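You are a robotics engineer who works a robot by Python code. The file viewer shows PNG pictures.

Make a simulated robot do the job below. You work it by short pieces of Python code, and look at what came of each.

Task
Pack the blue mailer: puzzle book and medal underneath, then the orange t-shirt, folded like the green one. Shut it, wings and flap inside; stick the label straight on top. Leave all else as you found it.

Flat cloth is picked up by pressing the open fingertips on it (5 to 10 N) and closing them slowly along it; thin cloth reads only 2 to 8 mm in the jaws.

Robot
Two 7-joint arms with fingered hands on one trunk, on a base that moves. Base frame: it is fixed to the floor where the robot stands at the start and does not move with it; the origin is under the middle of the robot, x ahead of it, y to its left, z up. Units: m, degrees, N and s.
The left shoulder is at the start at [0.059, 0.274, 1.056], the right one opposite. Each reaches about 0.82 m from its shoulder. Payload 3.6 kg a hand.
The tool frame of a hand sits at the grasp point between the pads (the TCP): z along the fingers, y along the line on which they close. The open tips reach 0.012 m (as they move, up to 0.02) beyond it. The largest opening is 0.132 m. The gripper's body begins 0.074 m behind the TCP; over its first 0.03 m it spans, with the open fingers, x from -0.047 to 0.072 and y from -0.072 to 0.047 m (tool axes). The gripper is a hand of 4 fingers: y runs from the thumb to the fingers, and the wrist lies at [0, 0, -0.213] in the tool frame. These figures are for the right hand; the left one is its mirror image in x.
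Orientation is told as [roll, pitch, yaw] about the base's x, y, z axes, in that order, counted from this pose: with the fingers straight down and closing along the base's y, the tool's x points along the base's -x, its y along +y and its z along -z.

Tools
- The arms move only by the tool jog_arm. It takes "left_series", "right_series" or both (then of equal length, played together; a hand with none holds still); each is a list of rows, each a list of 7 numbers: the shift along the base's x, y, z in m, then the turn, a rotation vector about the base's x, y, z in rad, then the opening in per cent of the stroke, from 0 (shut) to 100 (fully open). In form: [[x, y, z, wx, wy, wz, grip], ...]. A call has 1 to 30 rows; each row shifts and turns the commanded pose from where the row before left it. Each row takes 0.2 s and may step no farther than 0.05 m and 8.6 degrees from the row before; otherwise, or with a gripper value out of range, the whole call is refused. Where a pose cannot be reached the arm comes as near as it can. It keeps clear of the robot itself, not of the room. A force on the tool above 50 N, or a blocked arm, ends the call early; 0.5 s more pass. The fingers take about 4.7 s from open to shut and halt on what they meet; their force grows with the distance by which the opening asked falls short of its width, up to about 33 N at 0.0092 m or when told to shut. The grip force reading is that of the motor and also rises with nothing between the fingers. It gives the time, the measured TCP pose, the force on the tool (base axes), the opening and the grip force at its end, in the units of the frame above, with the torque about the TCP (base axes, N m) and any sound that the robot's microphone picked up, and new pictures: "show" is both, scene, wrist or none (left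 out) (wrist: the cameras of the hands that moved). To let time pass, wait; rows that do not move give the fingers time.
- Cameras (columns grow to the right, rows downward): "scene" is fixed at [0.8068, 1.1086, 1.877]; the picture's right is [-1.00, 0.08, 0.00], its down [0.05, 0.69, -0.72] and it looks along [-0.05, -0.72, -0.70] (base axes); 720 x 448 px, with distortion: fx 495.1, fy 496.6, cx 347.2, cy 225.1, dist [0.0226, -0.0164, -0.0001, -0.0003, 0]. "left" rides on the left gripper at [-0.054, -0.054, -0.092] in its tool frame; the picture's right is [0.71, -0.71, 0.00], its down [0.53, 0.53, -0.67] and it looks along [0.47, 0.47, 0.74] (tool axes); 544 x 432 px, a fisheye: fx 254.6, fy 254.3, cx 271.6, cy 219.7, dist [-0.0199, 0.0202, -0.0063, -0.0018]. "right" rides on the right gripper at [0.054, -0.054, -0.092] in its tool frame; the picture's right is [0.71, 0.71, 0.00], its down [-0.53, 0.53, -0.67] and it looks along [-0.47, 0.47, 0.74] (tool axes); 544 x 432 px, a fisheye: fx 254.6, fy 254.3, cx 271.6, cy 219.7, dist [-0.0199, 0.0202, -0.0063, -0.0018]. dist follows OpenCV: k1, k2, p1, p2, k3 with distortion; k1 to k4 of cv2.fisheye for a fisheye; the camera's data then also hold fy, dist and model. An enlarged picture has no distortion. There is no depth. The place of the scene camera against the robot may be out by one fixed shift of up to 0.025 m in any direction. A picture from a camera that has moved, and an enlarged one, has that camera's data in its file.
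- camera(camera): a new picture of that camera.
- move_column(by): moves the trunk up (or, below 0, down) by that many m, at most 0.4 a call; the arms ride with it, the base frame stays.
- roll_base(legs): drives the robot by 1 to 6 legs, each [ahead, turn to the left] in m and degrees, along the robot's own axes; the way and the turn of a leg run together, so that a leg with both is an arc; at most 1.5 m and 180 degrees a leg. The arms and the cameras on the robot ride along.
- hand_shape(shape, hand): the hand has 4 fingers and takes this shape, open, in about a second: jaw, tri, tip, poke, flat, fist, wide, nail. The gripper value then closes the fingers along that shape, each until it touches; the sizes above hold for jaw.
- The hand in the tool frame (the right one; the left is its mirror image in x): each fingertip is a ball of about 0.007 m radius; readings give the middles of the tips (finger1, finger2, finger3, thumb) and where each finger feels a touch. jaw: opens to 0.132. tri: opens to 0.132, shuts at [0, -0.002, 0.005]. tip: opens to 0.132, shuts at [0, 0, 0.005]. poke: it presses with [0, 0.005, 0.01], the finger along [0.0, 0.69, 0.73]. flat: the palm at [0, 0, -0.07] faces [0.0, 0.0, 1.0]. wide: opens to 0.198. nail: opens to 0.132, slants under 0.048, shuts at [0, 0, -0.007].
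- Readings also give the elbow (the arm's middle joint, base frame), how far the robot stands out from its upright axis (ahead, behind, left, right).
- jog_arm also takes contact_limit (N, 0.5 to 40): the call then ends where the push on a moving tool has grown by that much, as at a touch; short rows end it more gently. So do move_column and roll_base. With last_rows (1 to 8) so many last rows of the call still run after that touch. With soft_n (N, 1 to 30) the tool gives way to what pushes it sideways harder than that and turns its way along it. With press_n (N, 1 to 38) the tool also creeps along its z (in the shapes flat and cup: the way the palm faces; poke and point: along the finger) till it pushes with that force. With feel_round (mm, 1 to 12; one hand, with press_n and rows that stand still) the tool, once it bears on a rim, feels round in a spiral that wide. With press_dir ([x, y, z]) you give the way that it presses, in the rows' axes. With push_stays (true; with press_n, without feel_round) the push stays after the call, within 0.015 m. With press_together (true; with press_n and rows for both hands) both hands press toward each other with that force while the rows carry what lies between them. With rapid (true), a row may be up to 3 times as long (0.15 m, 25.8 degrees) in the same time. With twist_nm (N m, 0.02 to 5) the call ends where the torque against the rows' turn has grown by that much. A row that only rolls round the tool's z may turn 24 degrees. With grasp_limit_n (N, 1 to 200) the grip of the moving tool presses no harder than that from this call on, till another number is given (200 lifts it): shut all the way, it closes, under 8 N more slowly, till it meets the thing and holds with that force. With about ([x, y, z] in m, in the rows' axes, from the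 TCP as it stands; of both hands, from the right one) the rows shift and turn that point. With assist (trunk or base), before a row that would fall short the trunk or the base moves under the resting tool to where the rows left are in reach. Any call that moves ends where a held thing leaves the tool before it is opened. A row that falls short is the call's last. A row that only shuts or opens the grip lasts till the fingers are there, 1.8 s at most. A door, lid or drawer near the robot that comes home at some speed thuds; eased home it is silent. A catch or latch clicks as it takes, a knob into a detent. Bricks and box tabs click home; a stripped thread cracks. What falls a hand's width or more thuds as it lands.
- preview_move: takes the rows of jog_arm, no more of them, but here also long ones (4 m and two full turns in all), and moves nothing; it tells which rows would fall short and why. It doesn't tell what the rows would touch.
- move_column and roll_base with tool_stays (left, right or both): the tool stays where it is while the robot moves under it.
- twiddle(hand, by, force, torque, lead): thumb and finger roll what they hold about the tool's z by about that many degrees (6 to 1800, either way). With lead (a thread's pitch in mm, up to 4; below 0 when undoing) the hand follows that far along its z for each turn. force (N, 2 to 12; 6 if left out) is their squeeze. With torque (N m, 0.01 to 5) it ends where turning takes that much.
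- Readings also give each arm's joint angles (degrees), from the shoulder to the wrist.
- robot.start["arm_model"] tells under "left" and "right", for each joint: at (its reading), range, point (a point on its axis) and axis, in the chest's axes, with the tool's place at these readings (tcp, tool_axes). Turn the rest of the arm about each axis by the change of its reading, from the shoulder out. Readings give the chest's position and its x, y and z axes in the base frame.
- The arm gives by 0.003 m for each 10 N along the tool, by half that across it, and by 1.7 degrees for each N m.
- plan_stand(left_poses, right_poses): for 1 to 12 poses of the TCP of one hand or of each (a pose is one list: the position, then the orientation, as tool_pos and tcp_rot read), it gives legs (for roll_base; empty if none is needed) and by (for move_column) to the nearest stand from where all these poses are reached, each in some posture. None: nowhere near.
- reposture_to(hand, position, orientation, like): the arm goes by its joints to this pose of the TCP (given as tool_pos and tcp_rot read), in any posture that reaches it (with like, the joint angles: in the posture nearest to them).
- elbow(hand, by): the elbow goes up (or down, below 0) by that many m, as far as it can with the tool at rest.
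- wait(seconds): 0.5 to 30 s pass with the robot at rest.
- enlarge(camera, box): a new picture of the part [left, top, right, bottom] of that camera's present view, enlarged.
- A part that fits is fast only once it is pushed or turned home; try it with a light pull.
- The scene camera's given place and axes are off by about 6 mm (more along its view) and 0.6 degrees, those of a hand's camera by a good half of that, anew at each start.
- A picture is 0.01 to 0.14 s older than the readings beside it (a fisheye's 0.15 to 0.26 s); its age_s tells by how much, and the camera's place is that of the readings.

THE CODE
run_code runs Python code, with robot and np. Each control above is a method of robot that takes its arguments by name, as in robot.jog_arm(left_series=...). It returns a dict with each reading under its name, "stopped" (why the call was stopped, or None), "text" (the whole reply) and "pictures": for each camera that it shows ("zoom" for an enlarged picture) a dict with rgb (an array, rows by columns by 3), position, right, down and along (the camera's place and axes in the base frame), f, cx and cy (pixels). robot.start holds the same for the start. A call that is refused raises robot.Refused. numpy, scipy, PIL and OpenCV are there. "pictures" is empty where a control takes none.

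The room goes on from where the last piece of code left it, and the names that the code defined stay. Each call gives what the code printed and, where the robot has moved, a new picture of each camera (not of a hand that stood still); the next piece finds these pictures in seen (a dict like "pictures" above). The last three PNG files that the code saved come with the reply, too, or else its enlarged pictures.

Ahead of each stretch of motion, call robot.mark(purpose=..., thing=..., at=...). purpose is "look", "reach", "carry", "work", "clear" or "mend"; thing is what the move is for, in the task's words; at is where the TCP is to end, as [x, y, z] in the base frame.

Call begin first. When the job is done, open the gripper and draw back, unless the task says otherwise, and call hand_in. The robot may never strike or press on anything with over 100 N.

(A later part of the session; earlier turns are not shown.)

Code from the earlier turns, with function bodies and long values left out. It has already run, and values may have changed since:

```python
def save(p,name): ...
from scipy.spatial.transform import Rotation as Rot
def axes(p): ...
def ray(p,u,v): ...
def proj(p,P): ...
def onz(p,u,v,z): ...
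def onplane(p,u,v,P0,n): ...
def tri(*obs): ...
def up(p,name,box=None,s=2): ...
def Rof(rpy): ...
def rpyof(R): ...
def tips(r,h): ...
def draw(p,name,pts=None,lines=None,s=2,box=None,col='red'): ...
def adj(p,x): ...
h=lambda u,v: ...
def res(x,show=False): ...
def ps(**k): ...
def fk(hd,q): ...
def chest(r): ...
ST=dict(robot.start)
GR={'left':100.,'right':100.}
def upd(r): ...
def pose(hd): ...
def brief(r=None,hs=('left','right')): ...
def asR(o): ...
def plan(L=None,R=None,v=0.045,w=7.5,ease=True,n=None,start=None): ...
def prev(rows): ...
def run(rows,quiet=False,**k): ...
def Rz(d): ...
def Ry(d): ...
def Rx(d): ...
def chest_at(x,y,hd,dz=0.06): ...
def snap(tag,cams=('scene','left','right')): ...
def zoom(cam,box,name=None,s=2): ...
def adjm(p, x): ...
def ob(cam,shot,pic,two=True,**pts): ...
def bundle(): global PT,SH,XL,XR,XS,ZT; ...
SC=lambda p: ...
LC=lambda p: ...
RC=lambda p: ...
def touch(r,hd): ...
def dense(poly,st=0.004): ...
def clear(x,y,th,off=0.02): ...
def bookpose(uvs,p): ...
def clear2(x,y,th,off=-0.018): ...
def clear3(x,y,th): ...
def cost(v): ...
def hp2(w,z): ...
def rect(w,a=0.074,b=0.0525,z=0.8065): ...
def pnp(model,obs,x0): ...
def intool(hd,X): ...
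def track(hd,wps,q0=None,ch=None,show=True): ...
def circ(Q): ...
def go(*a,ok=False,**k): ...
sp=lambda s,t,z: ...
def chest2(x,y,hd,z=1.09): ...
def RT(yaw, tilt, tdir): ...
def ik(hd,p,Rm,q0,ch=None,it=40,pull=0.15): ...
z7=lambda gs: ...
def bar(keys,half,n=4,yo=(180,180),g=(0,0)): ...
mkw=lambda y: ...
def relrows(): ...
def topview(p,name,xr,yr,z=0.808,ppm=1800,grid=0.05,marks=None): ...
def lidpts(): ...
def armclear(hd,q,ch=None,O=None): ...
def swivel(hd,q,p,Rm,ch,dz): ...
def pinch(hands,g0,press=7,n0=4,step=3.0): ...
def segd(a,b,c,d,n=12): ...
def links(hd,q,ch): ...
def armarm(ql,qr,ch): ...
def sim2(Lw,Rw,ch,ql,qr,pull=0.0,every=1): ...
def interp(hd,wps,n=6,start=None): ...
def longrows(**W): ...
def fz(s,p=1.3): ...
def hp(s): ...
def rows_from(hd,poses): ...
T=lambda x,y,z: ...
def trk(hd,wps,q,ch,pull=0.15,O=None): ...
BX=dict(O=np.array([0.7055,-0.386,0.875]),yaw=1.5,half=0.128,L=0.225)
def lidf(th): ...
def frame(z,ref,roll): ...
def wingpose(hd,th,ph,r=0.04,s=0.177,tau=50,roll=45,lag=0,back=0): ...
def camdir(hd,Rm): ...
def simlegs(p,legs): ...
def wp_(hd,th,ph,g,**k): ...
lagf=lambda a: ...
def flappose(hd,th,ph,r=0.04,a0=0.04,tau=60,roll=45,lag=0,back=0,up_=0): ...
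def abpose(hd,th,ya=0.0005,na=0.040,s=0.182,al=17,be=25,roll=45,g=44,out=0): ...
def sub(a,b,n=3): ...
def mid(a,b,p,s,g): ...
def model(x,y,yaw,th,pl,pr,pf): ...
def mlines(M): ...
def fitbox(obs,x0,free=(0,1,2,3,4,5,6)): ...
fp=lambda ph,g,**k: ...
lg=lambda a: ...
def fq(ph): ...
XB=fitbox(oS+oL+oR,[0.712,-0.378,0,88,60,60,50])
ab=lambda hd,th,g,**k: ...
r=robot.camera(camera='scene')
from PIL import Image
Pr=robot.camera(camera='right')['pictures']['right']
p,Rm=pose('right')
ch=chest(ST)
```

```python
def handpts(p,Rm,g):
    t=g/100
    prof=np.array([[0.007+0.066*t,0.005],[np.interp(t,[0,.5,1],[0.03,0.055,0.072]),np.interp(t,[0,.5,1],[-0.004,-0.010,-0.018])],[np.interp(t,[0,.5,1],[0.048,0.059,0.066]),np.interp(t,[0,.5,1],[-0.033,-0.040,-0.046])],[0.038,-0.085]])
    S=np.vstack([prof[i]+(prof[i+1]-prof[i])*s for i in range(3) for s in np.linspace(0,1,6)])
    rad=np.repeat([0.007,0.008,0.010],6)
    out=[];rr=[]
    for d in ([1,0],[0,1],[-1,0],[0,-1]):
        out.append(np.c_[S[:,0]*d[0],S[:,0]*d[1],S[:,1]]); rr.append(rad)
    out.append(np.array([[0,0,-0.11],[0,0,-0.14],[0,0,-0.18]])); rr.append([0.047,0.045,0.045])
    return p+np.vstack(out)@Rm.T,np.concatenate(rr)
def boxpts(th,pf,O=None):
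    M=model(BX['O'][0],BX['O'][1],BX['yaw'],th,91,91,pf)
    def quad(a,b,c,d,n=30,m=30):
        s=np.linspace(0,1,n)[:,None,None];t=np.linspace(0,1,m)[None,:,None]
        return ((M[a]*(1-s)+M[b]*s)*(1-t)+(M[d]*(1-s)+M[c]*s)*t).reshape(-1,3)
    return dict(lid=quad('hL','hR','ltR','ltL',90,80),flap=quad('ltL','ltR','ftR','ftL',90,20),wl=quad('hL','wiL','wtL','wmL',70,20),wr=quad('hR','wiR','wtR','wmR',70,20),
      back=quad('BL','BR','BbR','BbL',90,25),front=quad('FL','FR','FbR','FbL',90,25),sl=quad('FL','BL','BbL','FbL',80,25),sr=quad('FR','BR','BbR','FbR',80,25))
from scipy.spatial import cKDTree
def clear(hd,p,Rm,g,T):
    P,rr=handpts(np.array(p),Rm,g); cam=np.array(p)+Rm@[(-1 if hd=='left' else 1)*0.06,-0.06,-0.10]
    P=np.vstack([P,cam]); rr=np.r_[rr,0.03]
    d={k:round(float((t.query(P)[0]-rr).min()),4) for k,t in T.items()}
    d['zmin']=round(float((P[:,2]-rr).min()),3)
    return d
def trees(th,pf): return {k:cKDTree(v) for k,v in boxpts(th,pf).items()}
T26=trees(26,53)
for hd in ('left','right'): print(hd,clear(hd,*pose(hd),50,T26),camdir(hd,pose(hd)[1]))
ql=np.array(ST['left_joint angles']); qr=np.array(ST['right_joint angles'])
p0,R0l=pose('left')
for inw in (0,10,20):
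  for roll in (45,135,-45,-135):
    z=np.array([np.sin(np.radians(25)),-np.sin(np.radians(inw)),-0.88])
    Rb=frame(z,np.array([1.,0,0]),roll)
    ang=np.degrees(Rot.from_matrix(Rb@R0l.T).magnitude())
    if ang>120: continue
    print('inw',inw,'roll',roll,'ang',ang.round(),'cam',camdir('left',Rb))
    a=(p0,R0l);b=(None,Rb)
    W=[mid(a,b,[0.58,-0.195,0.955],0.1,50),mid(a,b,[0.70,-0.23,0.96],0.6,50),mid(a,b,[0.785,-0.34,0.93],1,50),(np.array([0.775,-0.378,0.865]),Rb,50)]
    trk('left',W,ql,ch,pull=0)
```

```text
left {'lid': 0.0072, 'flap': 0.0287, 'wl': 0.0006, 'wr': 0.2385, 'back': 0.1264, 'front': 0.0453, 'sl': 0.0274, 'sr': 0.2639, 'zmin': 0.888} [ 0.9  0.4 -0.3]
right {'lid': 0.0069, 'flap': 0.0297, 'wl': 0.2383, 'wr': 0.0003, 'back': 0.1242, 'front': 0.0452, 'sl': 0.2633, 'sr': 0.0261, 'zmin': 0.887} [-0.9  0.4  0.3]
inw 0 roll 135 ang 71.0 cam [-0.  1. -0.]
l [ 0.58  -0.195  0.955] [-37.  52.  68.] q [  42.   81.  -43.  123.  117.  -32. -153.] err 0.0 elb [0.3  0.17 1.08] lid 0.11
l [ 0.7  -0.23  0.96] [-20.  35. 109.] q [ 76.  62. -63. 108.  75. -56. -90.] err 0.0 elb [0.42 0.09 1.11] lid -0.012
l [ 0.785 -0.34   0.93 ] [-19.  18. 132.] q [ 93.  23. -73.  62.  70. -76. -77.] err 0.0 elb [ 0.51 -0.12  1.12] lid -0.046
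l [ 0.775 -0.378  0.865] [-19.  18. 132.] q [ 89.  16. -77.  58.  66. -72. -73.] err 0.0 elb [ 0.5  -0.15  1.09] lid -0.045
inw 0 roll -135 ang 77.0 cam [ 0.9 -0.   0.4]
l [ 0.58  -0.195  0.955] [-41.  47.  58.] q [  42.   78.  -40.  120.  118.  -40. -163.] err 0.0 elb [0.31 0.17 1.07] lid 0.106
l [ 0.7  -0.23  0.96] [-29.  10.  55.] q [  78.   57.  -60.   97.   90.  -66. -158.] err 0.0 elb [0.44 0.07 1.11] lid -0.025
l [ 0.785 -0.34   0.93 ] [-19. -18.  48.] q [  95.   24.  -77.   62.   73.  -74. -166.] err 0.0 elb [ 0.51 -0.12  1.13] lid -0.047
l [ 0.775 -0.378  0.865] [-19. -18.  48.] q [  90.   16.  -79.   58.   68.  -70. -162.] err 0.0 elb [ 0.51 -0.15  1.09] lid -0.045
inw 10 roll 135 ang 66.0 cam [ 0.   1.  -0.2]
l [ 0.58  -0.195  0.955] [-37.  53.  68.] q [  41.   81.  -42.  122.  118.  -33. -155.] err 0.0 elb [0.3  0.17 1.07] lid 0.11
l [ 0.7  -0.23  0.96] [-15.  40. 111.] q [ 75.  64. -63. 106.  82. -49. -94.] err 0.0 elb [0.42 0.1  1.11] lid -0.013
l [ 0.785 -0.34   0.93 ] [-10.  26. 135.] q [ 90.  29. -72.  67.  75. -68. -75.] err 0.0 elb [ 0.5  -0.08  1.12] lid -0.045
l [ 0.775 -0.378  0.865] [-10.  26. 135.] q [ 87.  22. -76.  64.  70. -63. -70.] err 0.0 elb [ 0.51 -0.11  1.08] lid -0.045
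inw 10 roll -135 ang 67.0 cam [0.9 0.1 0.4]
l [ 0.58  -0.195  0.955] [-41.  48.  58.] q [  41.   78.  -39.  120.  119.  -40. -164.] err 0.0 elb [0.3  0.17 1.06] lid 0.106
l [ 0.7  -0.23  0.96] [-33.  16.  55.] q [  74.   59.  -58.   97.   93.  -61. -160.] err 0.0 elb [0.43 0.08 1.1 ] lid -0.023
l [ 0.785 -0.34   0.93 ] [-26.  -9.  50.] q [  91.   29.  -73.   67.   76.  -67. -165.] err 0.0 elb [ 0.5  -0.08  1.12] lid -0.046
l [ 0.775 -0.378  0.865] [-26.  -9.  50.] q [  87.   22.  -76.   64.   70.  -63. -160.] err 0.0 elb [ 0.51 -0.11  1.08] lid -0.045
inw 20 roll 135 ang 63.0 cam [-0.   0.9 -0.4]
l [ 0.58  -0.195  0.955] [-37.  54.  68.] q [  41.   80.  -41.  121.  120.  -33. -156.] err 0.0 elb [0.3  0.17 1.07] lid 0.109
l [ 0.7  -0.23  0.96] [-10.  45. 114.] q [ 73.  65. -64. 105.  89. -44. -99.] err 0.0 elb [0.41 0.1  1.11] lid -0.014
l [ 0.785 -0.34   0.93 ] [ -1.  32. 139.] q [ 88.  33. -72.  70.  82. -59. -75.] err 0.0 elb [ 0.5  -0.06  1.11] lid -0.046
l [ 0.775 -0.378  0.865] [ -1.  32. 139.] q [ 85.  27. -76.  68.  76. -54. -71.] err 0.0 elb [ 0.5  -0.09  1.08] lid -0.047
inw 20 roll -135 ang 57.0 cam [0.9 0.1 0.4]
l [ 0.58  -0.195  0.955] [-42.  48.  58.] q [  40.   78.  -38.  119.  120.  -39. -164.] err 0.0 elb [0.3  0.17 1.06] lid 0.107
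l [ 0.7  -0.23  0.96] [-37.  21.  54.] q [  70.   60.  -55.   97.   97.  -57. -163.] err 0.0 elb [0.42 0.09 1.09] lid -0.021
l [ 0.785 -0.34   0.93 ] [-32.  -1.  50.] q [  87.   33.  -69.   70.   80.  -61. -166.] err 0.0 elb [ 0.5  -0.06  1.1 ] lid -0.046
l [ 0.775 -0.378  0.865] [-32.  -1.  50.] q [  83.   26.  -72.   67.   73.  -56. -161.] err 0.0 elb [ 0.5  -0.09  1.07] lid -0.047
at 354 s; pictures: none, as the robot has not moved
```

```python
LID=np.vstack([v[::7] for v in boxpts(30,53).values()])
z=np.array([np.sin(np.radians(25)),-np.sin(np.radians(9)),-0.88]); Rb=Rz(BX['yaw'])@frame(z,np.array([1.,0,0]),135)
a=pose('left'); b=(None,Rb)
for x in (0.765,0.77,0.775,0.78): print(x,clear('left',[x,-0.378,0.862],Rb,50,T26))
print(handpts(np.array([0.77,-0.378,0.862]),Rb,50)[0][[0,6,12,18,24,30,36,42,48,54,60,66]])
WL=[mid(a,b,[0.574,-0.205,0.945],0.08,50),mid(a,b,[0.64,-0.20,0.955],0.4,50),mid(a,b,[0.745,-0.27,0.94],0.85,50),mid(a,b,[0.787,-0.36,0.895],1,50),(np.array([0.782,-0.378,0.862]),Rb,50)]
def sweep(hd,rows,T,every=1):
    p,Rm=pose(hd)
    for i,r in enumerate(rows[hd+'_series']):
        p=p+r[:3]; Rm=Rot.from_rotvec(r[3:6]).as_matrix()@Rm
        d=clear(hd,p,Rm,r[6],T); zm=d.pop('zmin'); k=min(d,key=d.get)
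        if i%every==0: print(i,p.round(3),k,d[k],'zmin',zm)
rows=plan(L=WL,v=0.03,w=6)
sweep('left',rows,T26)
trk('left',WL,ql,ch,pull=0)
print(robot.preview_move(**rows)['text'])
```

```text
0.765 {'lid': -0.0085, 'flap': 0.1409, 'wl': 0.0376, 'wr': 0.0799, 'back': -0.0082, 'front': 0.2032, 'sl': 0.0438, 'sr': 0.0895, 'zmin': 0.834}
0.77 {'lid': -0.0046, 'flap': 0.1457, 'wl': 0.0397, 'wr': 0.0801, 'back': -0.0055, 'front': 0.2079, 'sl': 0.0448, 'sr': 0.0895, 'zmin': 0.834}
0.775 {'lid': 0.0003, 'flap': 0.1505, 'wl': 0.0417, 'wr': 0.0805, 'back': -0.0007, 'front': 0.2126, 'sl': 0.046, 'sr': 0.0898, 'zmin': 0.834}
0.78 {'lid': 0.0053, 'flap': 0.1553, 'wl': 0.0437, 'wr': 0.0812, 'back': 0.0043, 'front': 0.2173, 'sl': 0.0476, 'sr': 0.0903, 'zmin': 0.834}
[[ 0.798  -0.4042  0.8744]
 [ 0.8012 -0.4115  0.8941]
 [ 0.7909 -0.4094  0.9225]
 [ 0.7469 -0.409   0.8506]
 [ 0.731  -0.418   0.8613]
 [ 0.7156 -0.4164  0.8873]
 [ 0.7463 -0.3533  0.8407]
 [ 0.7302 -0.3415  0.8477]
 [ 0.7147 -0.3343  0.8727]
 [ 0.7974 -0.3485  0.8645]
 [ 0.8004 -0.3349  0.8805]
 [ 0.7901 -0.3273  0.9079]]
0 [ 0.565 -0.224  0.939] wl 0.0119 zmin 0.892
1 [ 0.574 -0.205  0.945] lid 0.0279 zmin 0.898
2 [ 0.588 -0.203  0.949] wl 0.031 zmin 0.903
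3 [ 0.606 -0.201  0.952] wl 0.03 zmin 0.908
4 [ 0.625 -0.2    0.954] lid 0.0293 zmin 0.911
5 [ 0.644 -0.2    0.955] lid 0.0306 zmin 0.914
6 [ 0.665 -0.206  0.954] lid 0.0284 zmin 0.915
7 [ 0.686 -0.217  0.952] lid 0.0278 zmin 0.915
8 [ 0.708 -0.233  0.949] lid 0.0345 zmin 0.914
9 [ 0.728 -0.251  0.945] back 0.0403 zmin 0.911
10 [ 0.744 -0.269  0.94 ] back 0.0376 zmin 0.909
11 [ 0.759 -0.29   0.934] back 0.0356 zmin 0.903
12 [ 0.773 -0.316  0.923] back 0.0336 zmin 0.893
13 [ 0.783 -0.341  0.91 ] back 0.0321 zmin 0.88
14 [ 0.787 -0.361  0.893] back 0.0261 zmin 0.865
15 [ 0.785 -0.373  0.873] back 0.0112 zmin 0.845
16 [ 0.782 -0.378  0.862] back 0.0063 zmin 0.834
l [ 0.574 -0.205  0.945] [-38.  53.  66.] q [  41.   80.  -43.  123.  117.  -31. -155.] err 0.0 elb [0.3  0.17 1.06] lid 0.058
l [ 0.64  -0.2    0.955] [-22.  46.  96.] q [  63.   77.  -58.  118.   91.  -37. -112.] err 0.0 elb [0.35 0.15 1.1 ] lid 0.058
l [ 0.745 -0.27   0.94 ] [-12.  31. 127.] q [ 83.  48. -68.  91.  74. -63. -77.] err 0.0 elb [0.47 0.02 1.11] lid 0.049
l [ 0.787 -0.36   0.895] [-11.  25. 135.] q [ 88.  24. -73.  63.  71. -66. -73.] err 0.0 elb [ 0.51 -0.11  1.09] lid 0.047
l [ 0.782 -0.378  0.862] [-11.  25. 135.] q [ 86.  20. -75.  61.  69. -64. -72.] err 0.0 elb [ 0.51 -0.12  1.08] lid 0.017
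every row is in reach
left fingertips at the last pose, as now bent (base frame): [[0.759, -0.354, 0.841], [0.759, -0.41, 0.85], [0.81, -0.404, 0.874], [0.809, -0.35, 0.864]]
at 354 s; pictures: scene
```

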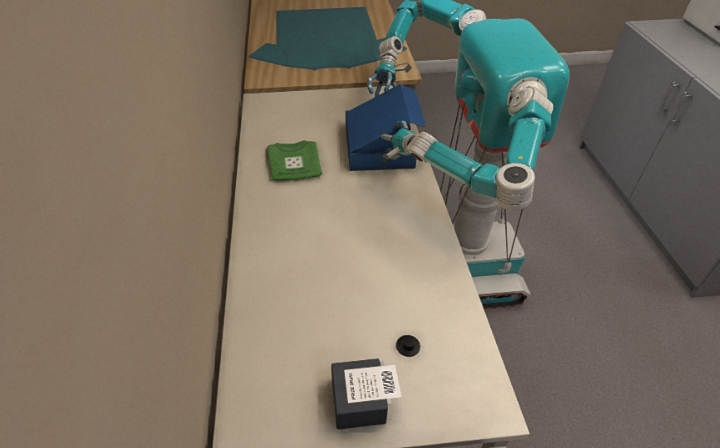

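```python
WL[-1]=(np.array([0.784,-0.378,0.856]),Rb,50)
robot.mark(purpose='reach',thing='back wall of the blue mailer, to steady it',at=[0.784,-0.378,0.856])
r=go(L=WL,v=0.03,w=6)
print(r.get('left_touch'),r.get('right_touch'))
for c in ['left','right']:
    rr=robot.camera(camera=c)
    Image.fromarray(rr['pictures'][c]['rgb']).resize((1088,864),Image.LANCZOS).save(c+'_now.png')
zoom('scene',[300,50,460,180],'z.png')
```

```text
rows 17 every row is in reach
left fingertips at the last pose, as now bent (base frame): [[0.761, -0.354, 0.835], [0.761, -0.41, 0.844], [0.812, -0.404, 0.868], [0.811, -0.35, 0.858]]
t 358.4 stopped: None base [0.151, -0.4007, 1.5]
  left [0.7843, -0.3791, 0.8558] [-11.1, 25.1, 135.4] F [-0.4, -0.3, 0.1] gap 0.0655 gf 0.0 q [84.2, 18.7, -71.7, 59.7, 65.6, -64.8, -72.6]
  * right_touch [[0.0371, -0.0048, 0.0076], None, None, [0.0035, -0.043, 0.0119]]
  * left joints allow a turn about the tool's z of [100.0, -270.0]
None [[0.0371, -0.0048, 0.0076], None, None, [0.0035, -0.043, 0.0119]]
at 358 s; pictures: scene, left, left_now.png, right_now.png, z.png
```

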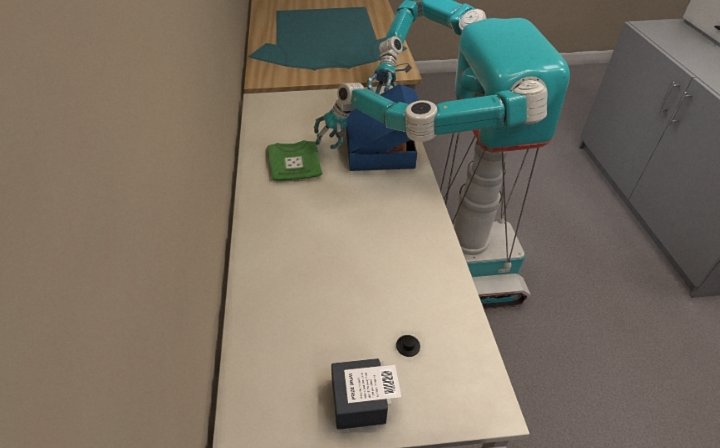

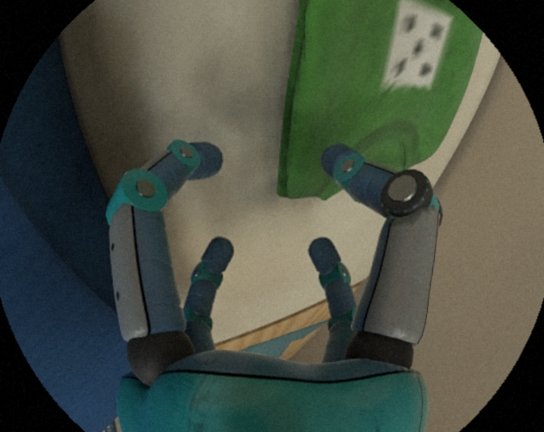

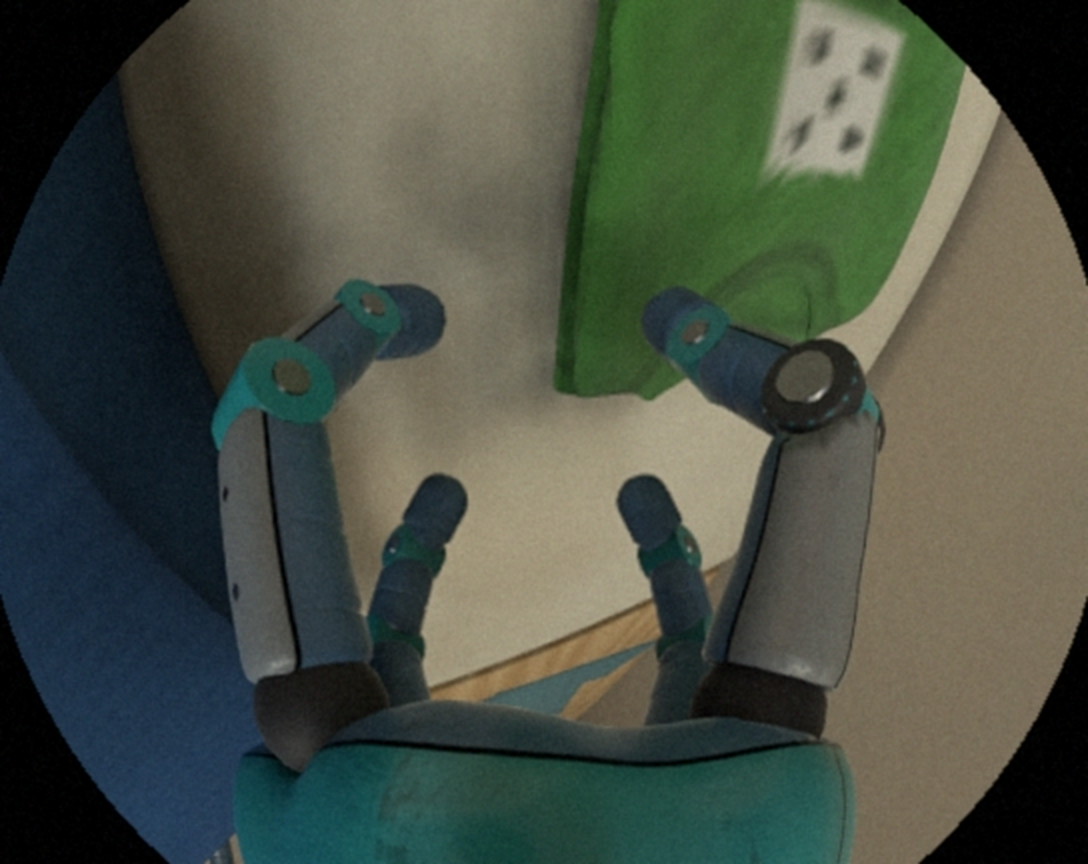

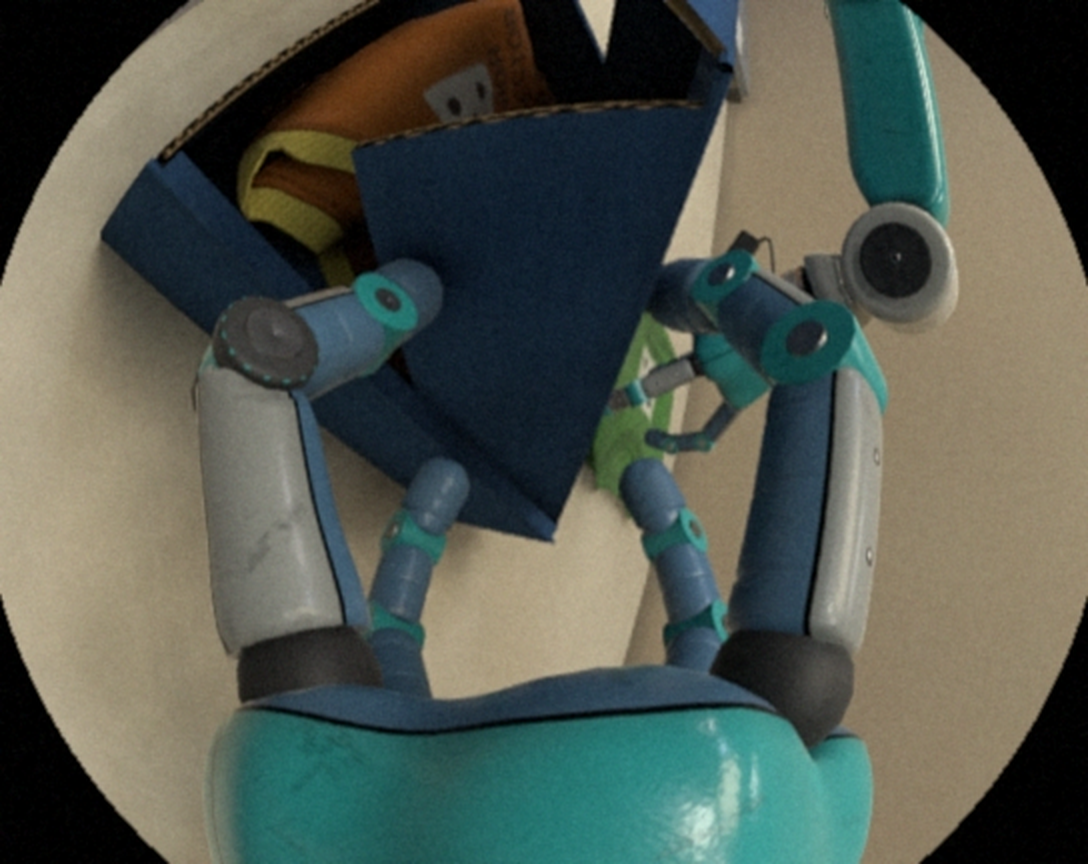

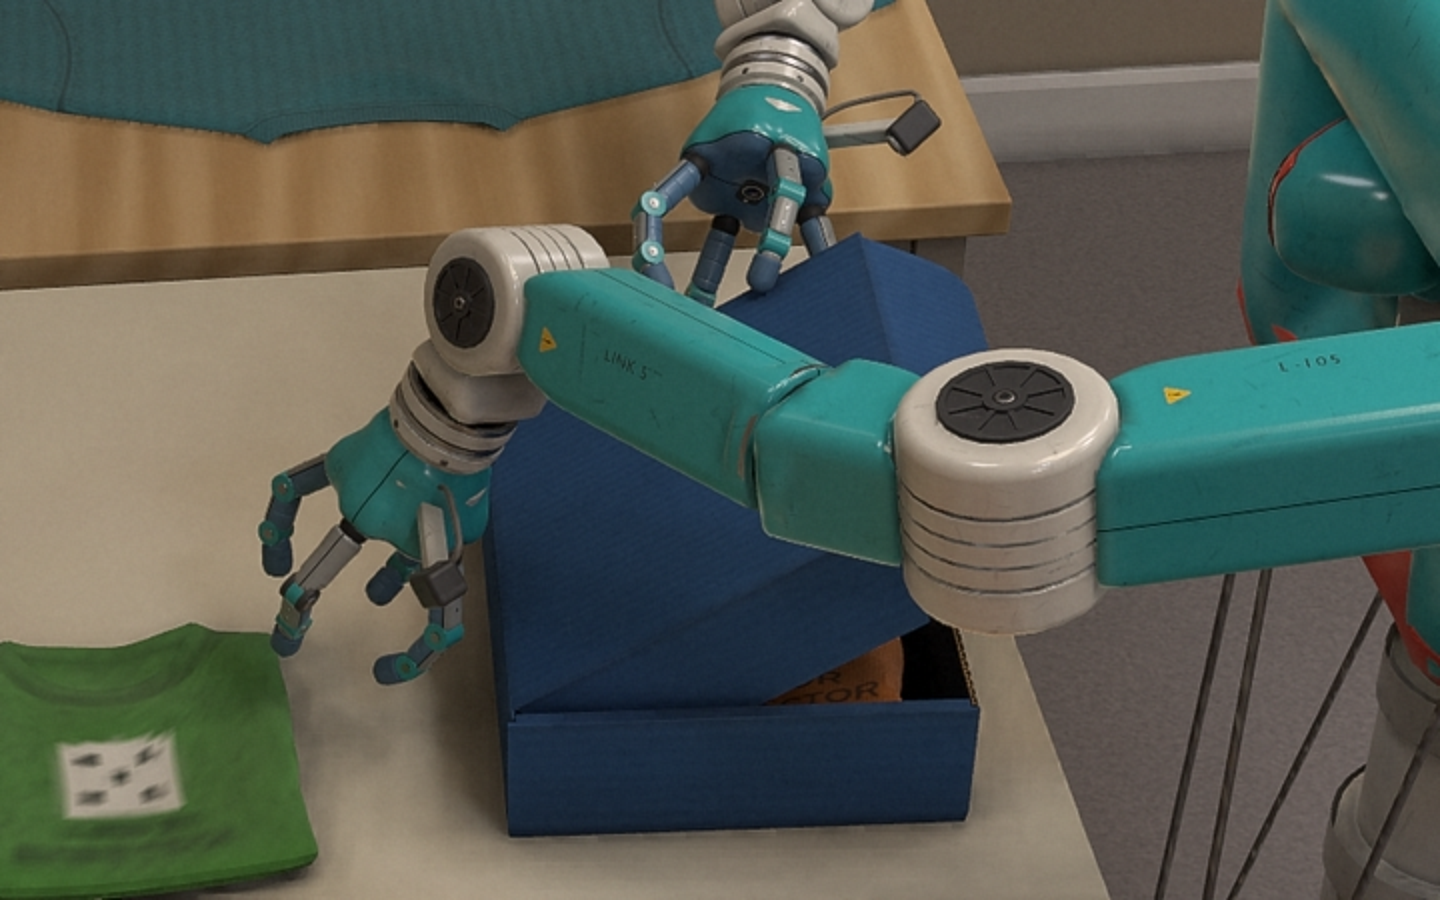

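```python
brief()
p,Rm=pose('right')
def lidco(P,th):
    u,n,e=lidf(th); d=np.atleast_2d(P)-BX['O']; return np.c_[d@u,d@n,d@e]
tp=p+Rm@np.array([0.0371,-0.0048,0.0076]); d=tp-BX['O']; print(tp,np.degrees(np.arctan2(d[2]-0.001,-d[0])))
print(lidco(tips(ST,'right'),28))
Pl=robot.camera(camera='left')['pictures']['left']; Pr=robot.camera(camera='right')['pictures']['right']
for uv in [(122,80),(150,220),(215,400)]:
    print('back wall foot',onz(Pl,*h(*uv),0.804))
for uv in [(10,370),(100,510),(225,615)]:
    print('hinge',onz(Pl,*h(*uv),0.874))
x=fitbox([(Pr,'FR',(150,168)),(Pr,'FbR',(103,236)),(Pr,'BR',(553,541)),(Pr,'wtR',(354,147)),(Pr,'wiR',(700,103))],[0.711,-0.378,0.6,28,90,90,53],free=(0,1,3,5))
draw(Pr,'m.png',lines=mlines(model(*x)))
import glob,os
print(sorted(glob.glob('*.png'),key=os.path.getmtime)[-40:], os.getcwd())
```

```text
t 358.4 stopped: None base [0.151, -0.4007, 1.5]
  left [0.7843, -0.3791, 0.8558] [-11.1, 25.1, 135.4] F [-0.4, -0.3, 0.1] gap 0.0655 gf 0.0 q [84.2, 18.7, -71.7, 59.7, 65.6, -64.8, -72.6]
  right [0.5673, -0.5211, 0.9348] [43.9, 54.1, -56.4] F [-0.3, -0.5, -1.0] gap 0.0661 gf 0.1 q [63.0, 78.9, -73.4, 127.8, -62.8, 12.7, -156.1]
[ 0.5528 -0.496   0.9597] 28.316605393924338
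[[ 0.1796 -0.0071 -0.1175]
 [ 0.1299 -0.016  -0.1402]
 [ 0.1279  0.0376 -0.1569]
 [ 0.1785  0.0465 -0.1344]]
back wall foot [ 0.7056 -0.2941  0.804 ]
back wall foot [ 0.7035 -0.329   0.804 ]
back wall foot [ 0.7007 -0.3891  0.804 ]
hinge [ 0.7016 -0.3151  0.874 ]
hinge [ 0.6984 -0.3432  0.874 ]
hinge [ 0.7004 -0.3873  0.874 ]
[ 0.6953 -0.3739  0.6    29.812  90.     90.7074 53.    ] [('FR', np.float64(1.0)), ('FbR', np.float64(3.4)), ('BR', np.float64(5.3)), ('wtR', np.float64(0.0)), ('wiR', np.float64(1.8))]
['box.png', 'green.png', 'orange.png', 'label.png', 'medal.png', 'book.png', 'box2.png', 'lid.png', 'boxr.png', 'l.png', 'r.png', 's.png', 'hands.png', 'l1.png', 'r1.png', 'body.png', 'bodyl.png', 'left.png', 'right.png', 'c.png', 'a.png', 'b.png', 'scene_now.png', 'left_now.png', 'right_now.png', 'z.png', 'm.png'] /workdir/runs/start0
at 358 s; pictures: m.png
```

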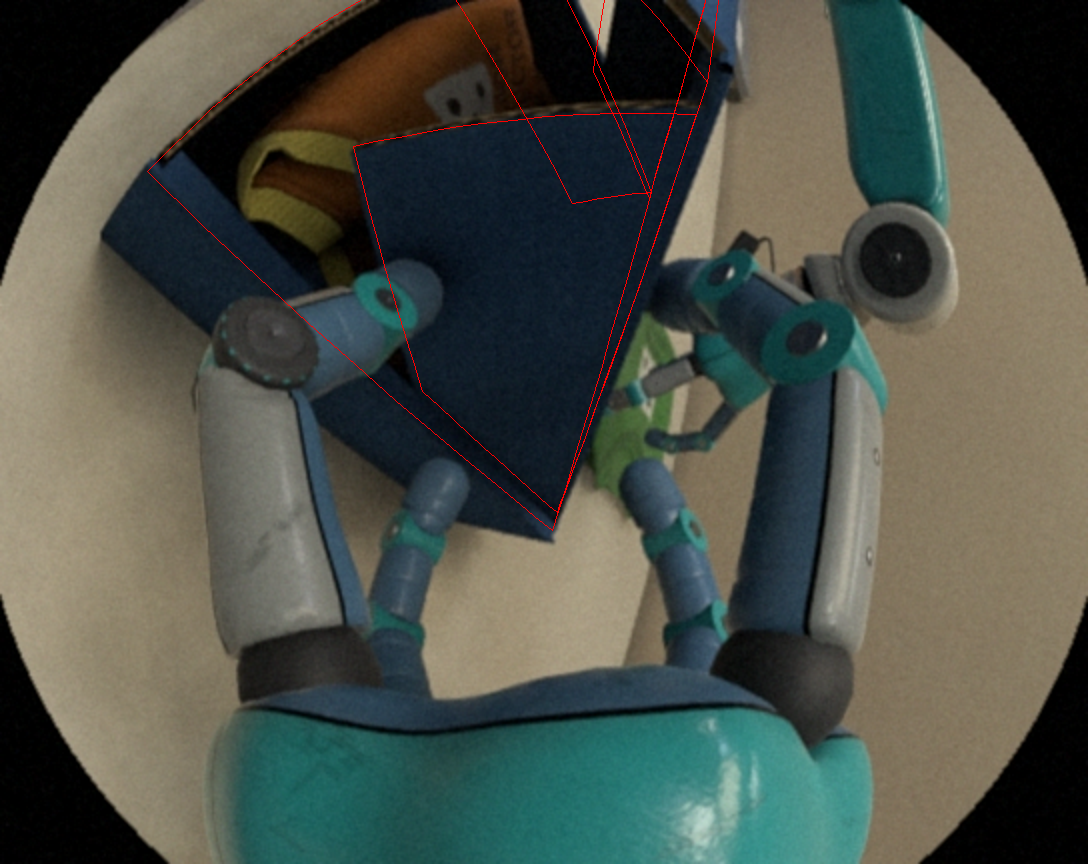

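```python
Z=zoom('scene',[300,50,460,180],'z.png')
up(Pr,'r1.png',box=(30,0,400,300),s=4)
im=np.clip(Pl['rgb'].astype(float)*2.2,0,255).astype('uint8'); Image.fromarray(im).resize((1088,864),Image.LANCZOS).save('l1.png')
```

```text
at 358 s; pictures: z.png, r1.png, l1.png
```

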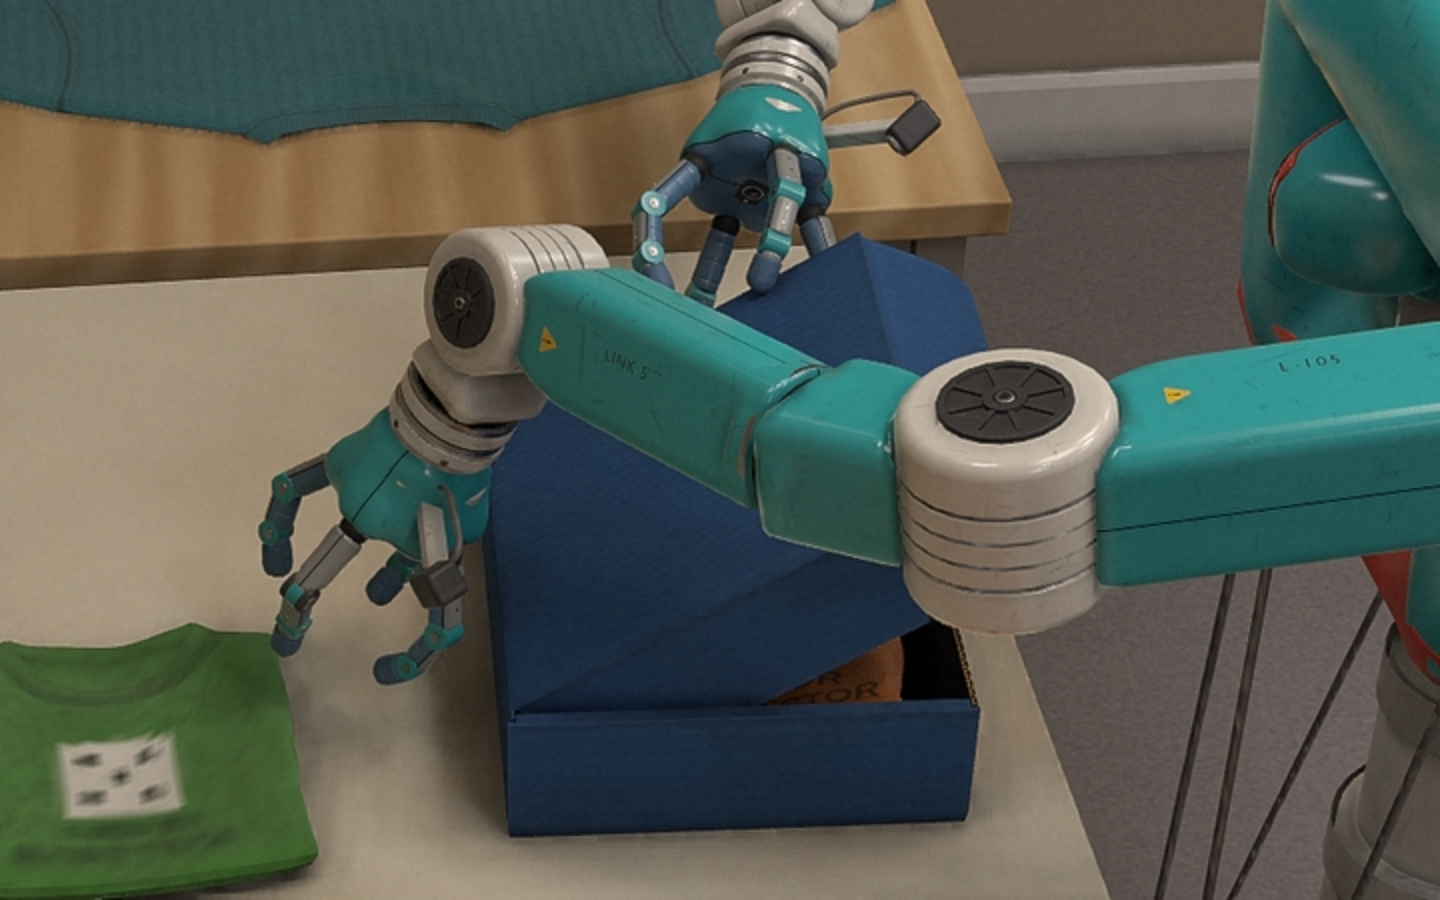

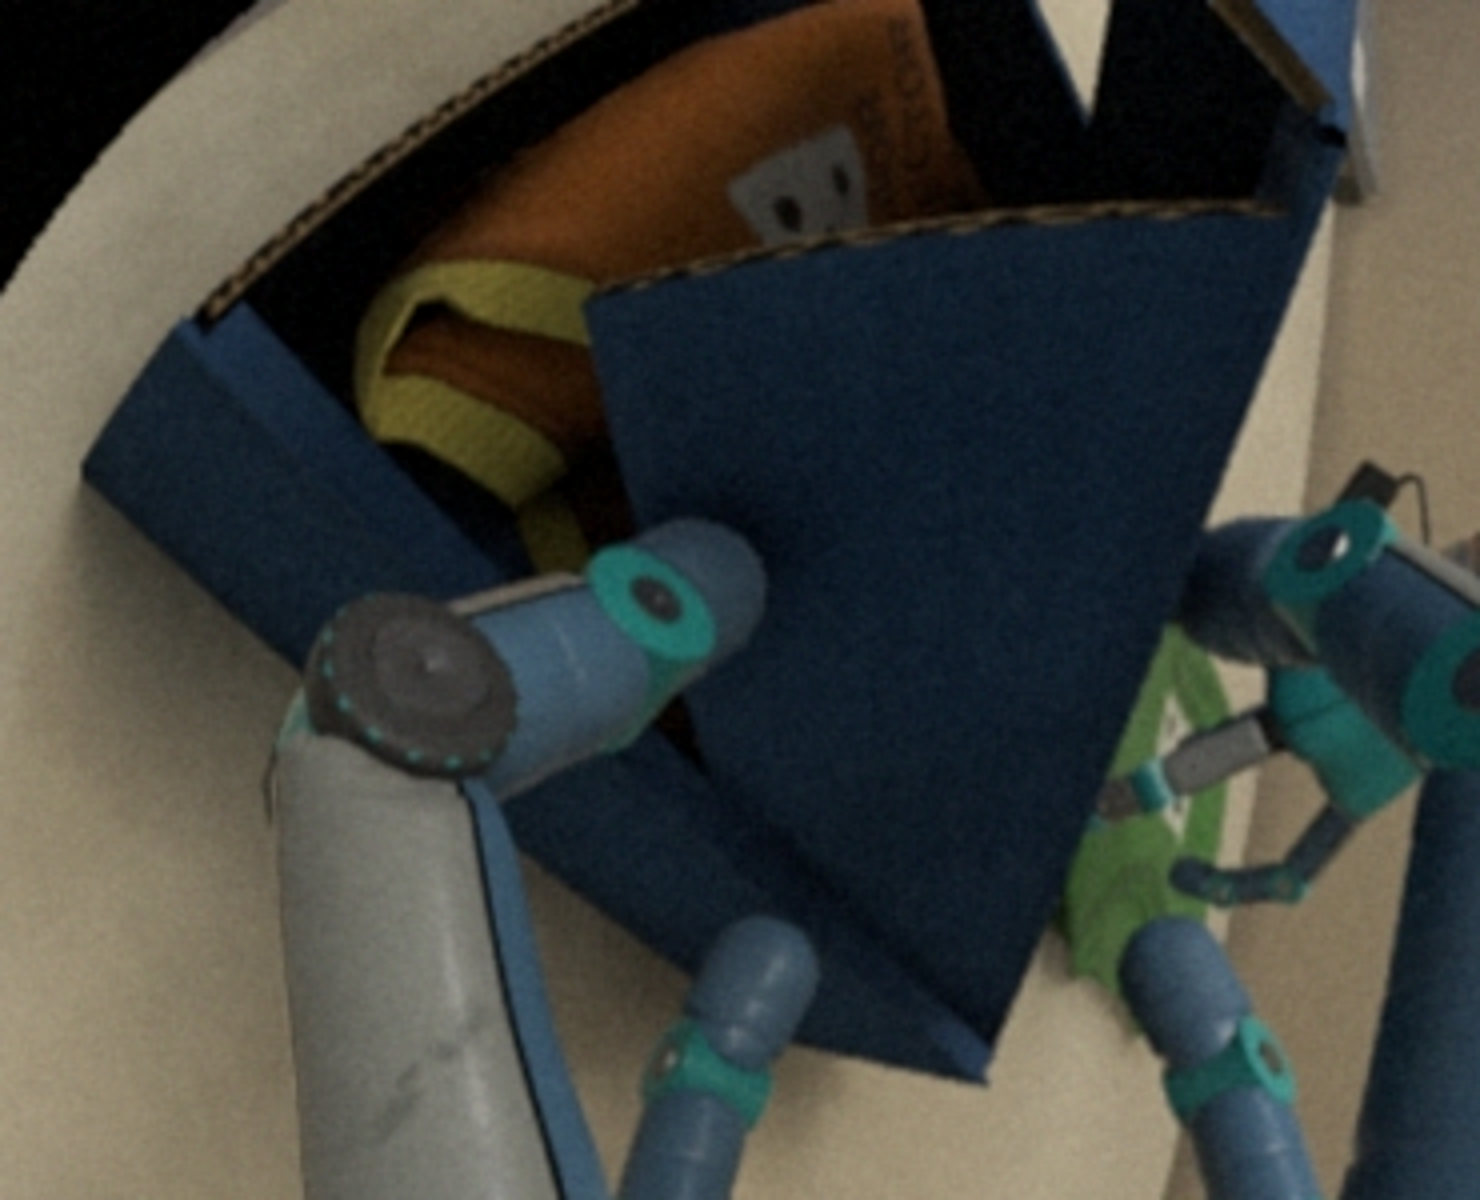

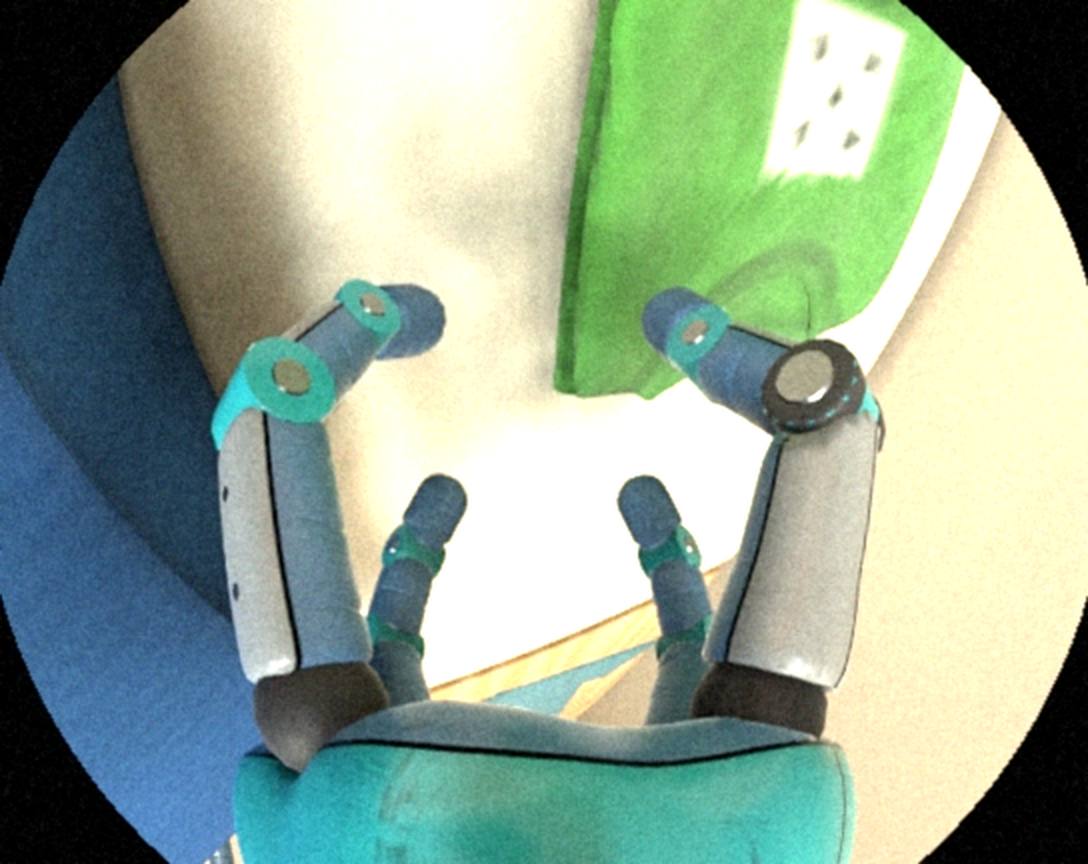

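```python
Zs=SC(Z); PrC=RC(Pr); PlC=LC(Pl)
x0=[0.711,-0.378,0.6,28,90,90,53]
so=[(Zs,'BL',(507,722)),(Zs,'BbL',(510,836)),(Zs,'FL',(980,708)),(Zs,'FbL',(966,820)),(Zs,'ltR',(858,234))]
ro=[(PrC,'FR',(150,164)),(PrC,'FbR',(102,236)),(PrC,'BR',(553,541)),(PrC,'wtR',(354,149)),(PrC,'wiR',(704,104))]
xs=fitbox(so,x0,free=(0,1,2,3)); xr=fitbox(ro,x0,free=(0,1,2,3,5)); xa=fitbox(so+ro,x0,free=(0,1,2,3,5))
for uv in [(122,80),(150,220),(215,400)]: print('foot',onz(PlC,*h(*uv),0.804))
for uv in [(10,370),(100,510),(225,615)]: print('hinge',onz(PlC,*h(*uv),0.874))
draw(Zs,'z.png',pts=np.vstack([tips(ST,'left'),tips(ST,'right')]),lines=mlines(model(*xa)))
draw(PrC,'m.png',lines=mlines(model(*xa)))
draw(PlC,'l1.png',lines=mlines(model(*xa)))
```

```text
[ 0.7012 -0.3795 -1.4021 29.0372 90.     90.     53.    ] [('BL', np.float64(1.0)), ('BbL', np.float64(0.8)), ('FL', np.float64(1.1)), ('FbL', np.float64(0.5)), ('ltR', np.float64(0.5))]
[ 0.7006 -0.3775 -1.4316 30.1624 90.     87.6398 53.    ] [('FR', np.float64(1.0)), ('FbR', np.float64(0.4)), ('BR', np.float64(2.7)), ('wtR', np.float64(0.1)), ('wiR', np.float64(1.2))]
[ 0.701  -0.3783 -1.5549 29.8251 90.     89.0001 53.    ] [('BL', np.float64(1.2)), ('BbL', np.float64(1.5)), ('FL', np.float64(0.4)), ('FbL', np.float64(1.5)), ('ltR', np.float64(1.8)), ('FR', np.float64(0.8)), ('FbR', np.float64(0.8)), ('BR', np.float64(2.7)), ('wtR', np.float64(0.6)), ('wiR', np.float64(1.8))]
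foot [ 0.7056 -0.2935  0.804 ]
foot [ 0.7036 -0.3279  0.804 ]
foot [ 0.7007 -0.3875  0.804 ]
hinge [ 0.7026 -0.3131  0.874 ]
hinge [ 0.6994 -0.3404  0.874 ]
hinge [ 0.7011 -0.3837  0.874 ]
at 358 s; pictures: z.png, m.png, l1.png
```

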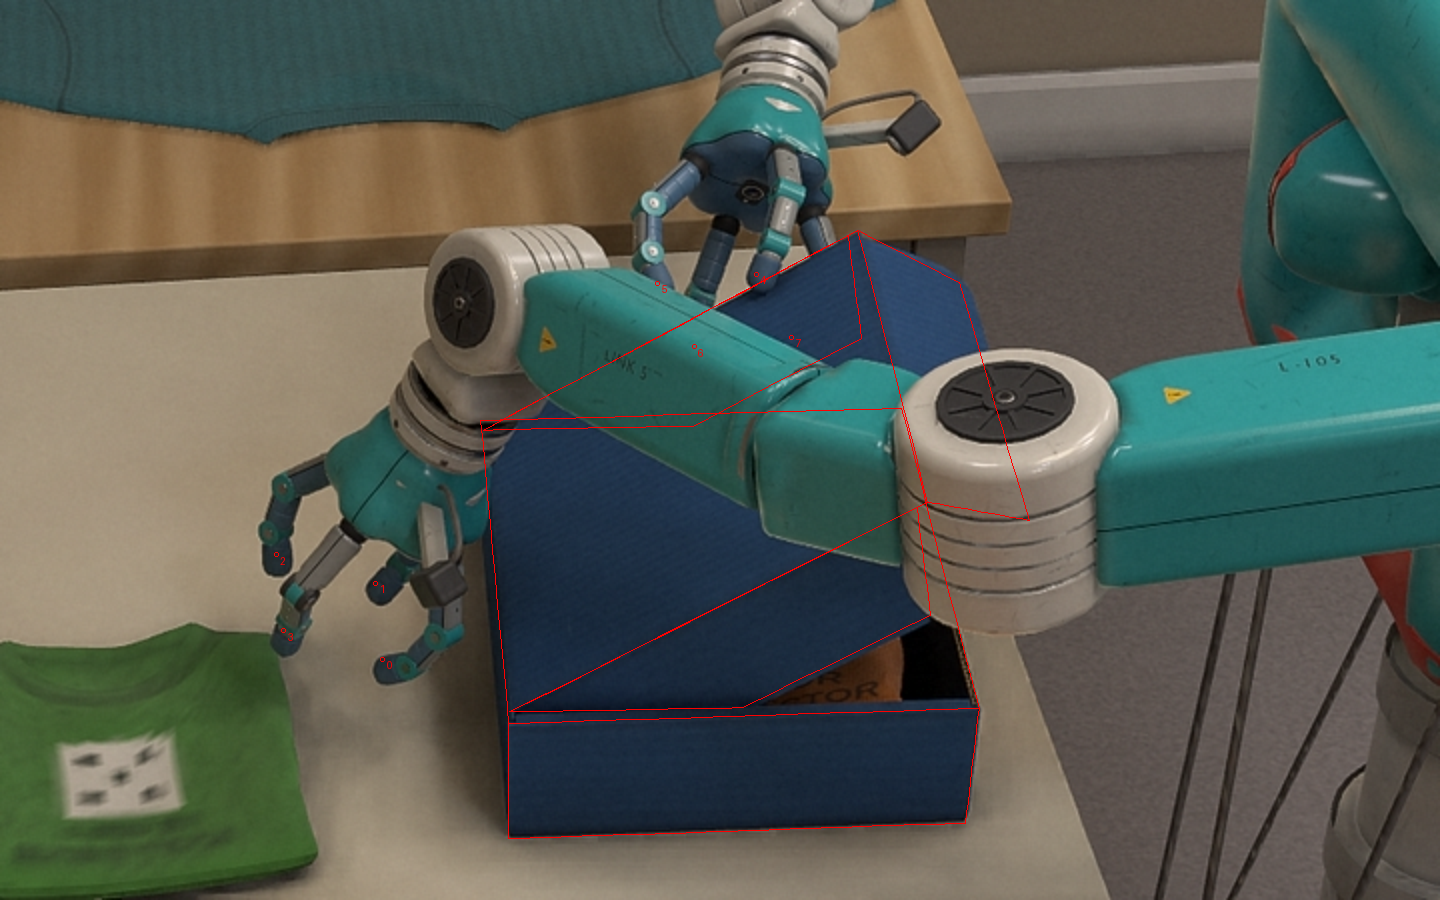

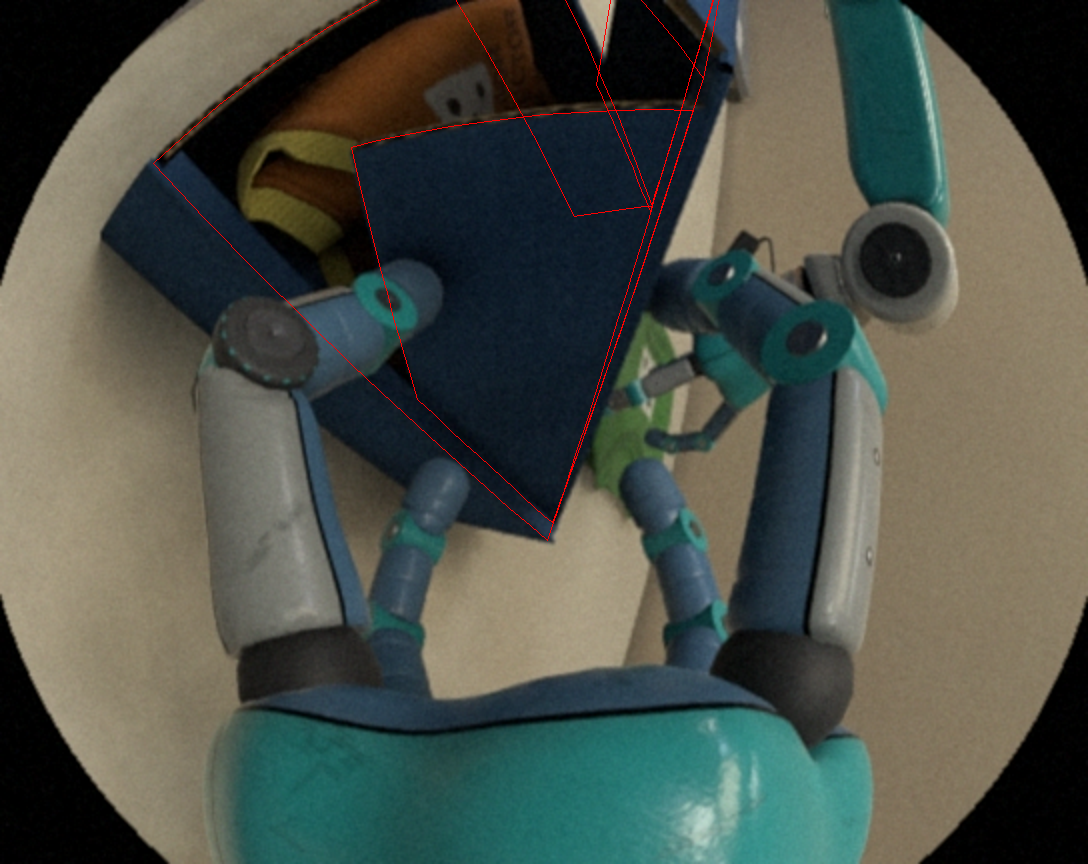

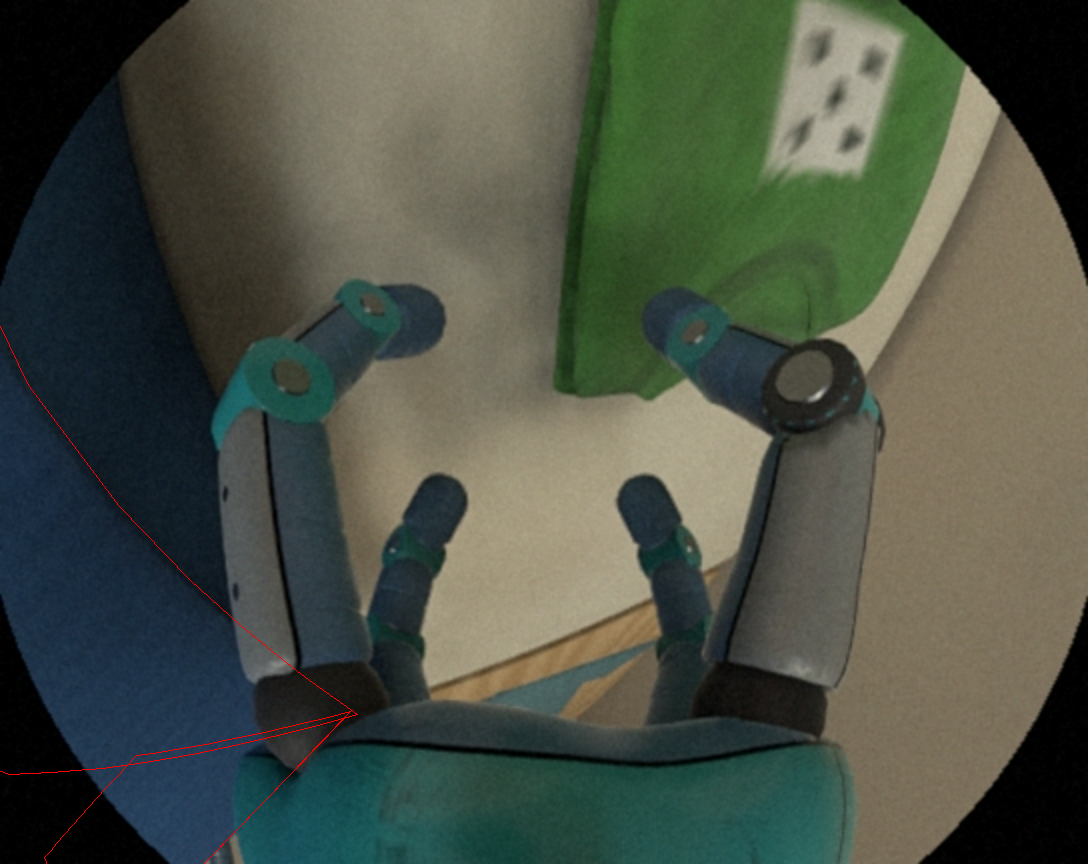

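```python
BX['O']=np.array([0.701,-0.3783,0.874]); BX['yaw']=-1.5
Z2=zoom('scene',[345,120,425,172],'z.png')
im=np.clip(Z2['rgb'].astype(float)*2.0,0,255).astype('uint8'); Image.fromarray(im).resize((im.shape[1]*2,im.shape[0]*2),Image.LANCZOS).save('z.png')
Z3=zoom('right',[150,140,300,290])
im=np.clip(Z3['rgb'].astype(float)*3.0,0,255).astype('uint8'); Image.fromarray(im).resize((im.shape[1]*2,im.shape[0]*2),Image.LANCZOS).save('m.png')
```

```text
at 358 s; pictures: z.png, m.png
```

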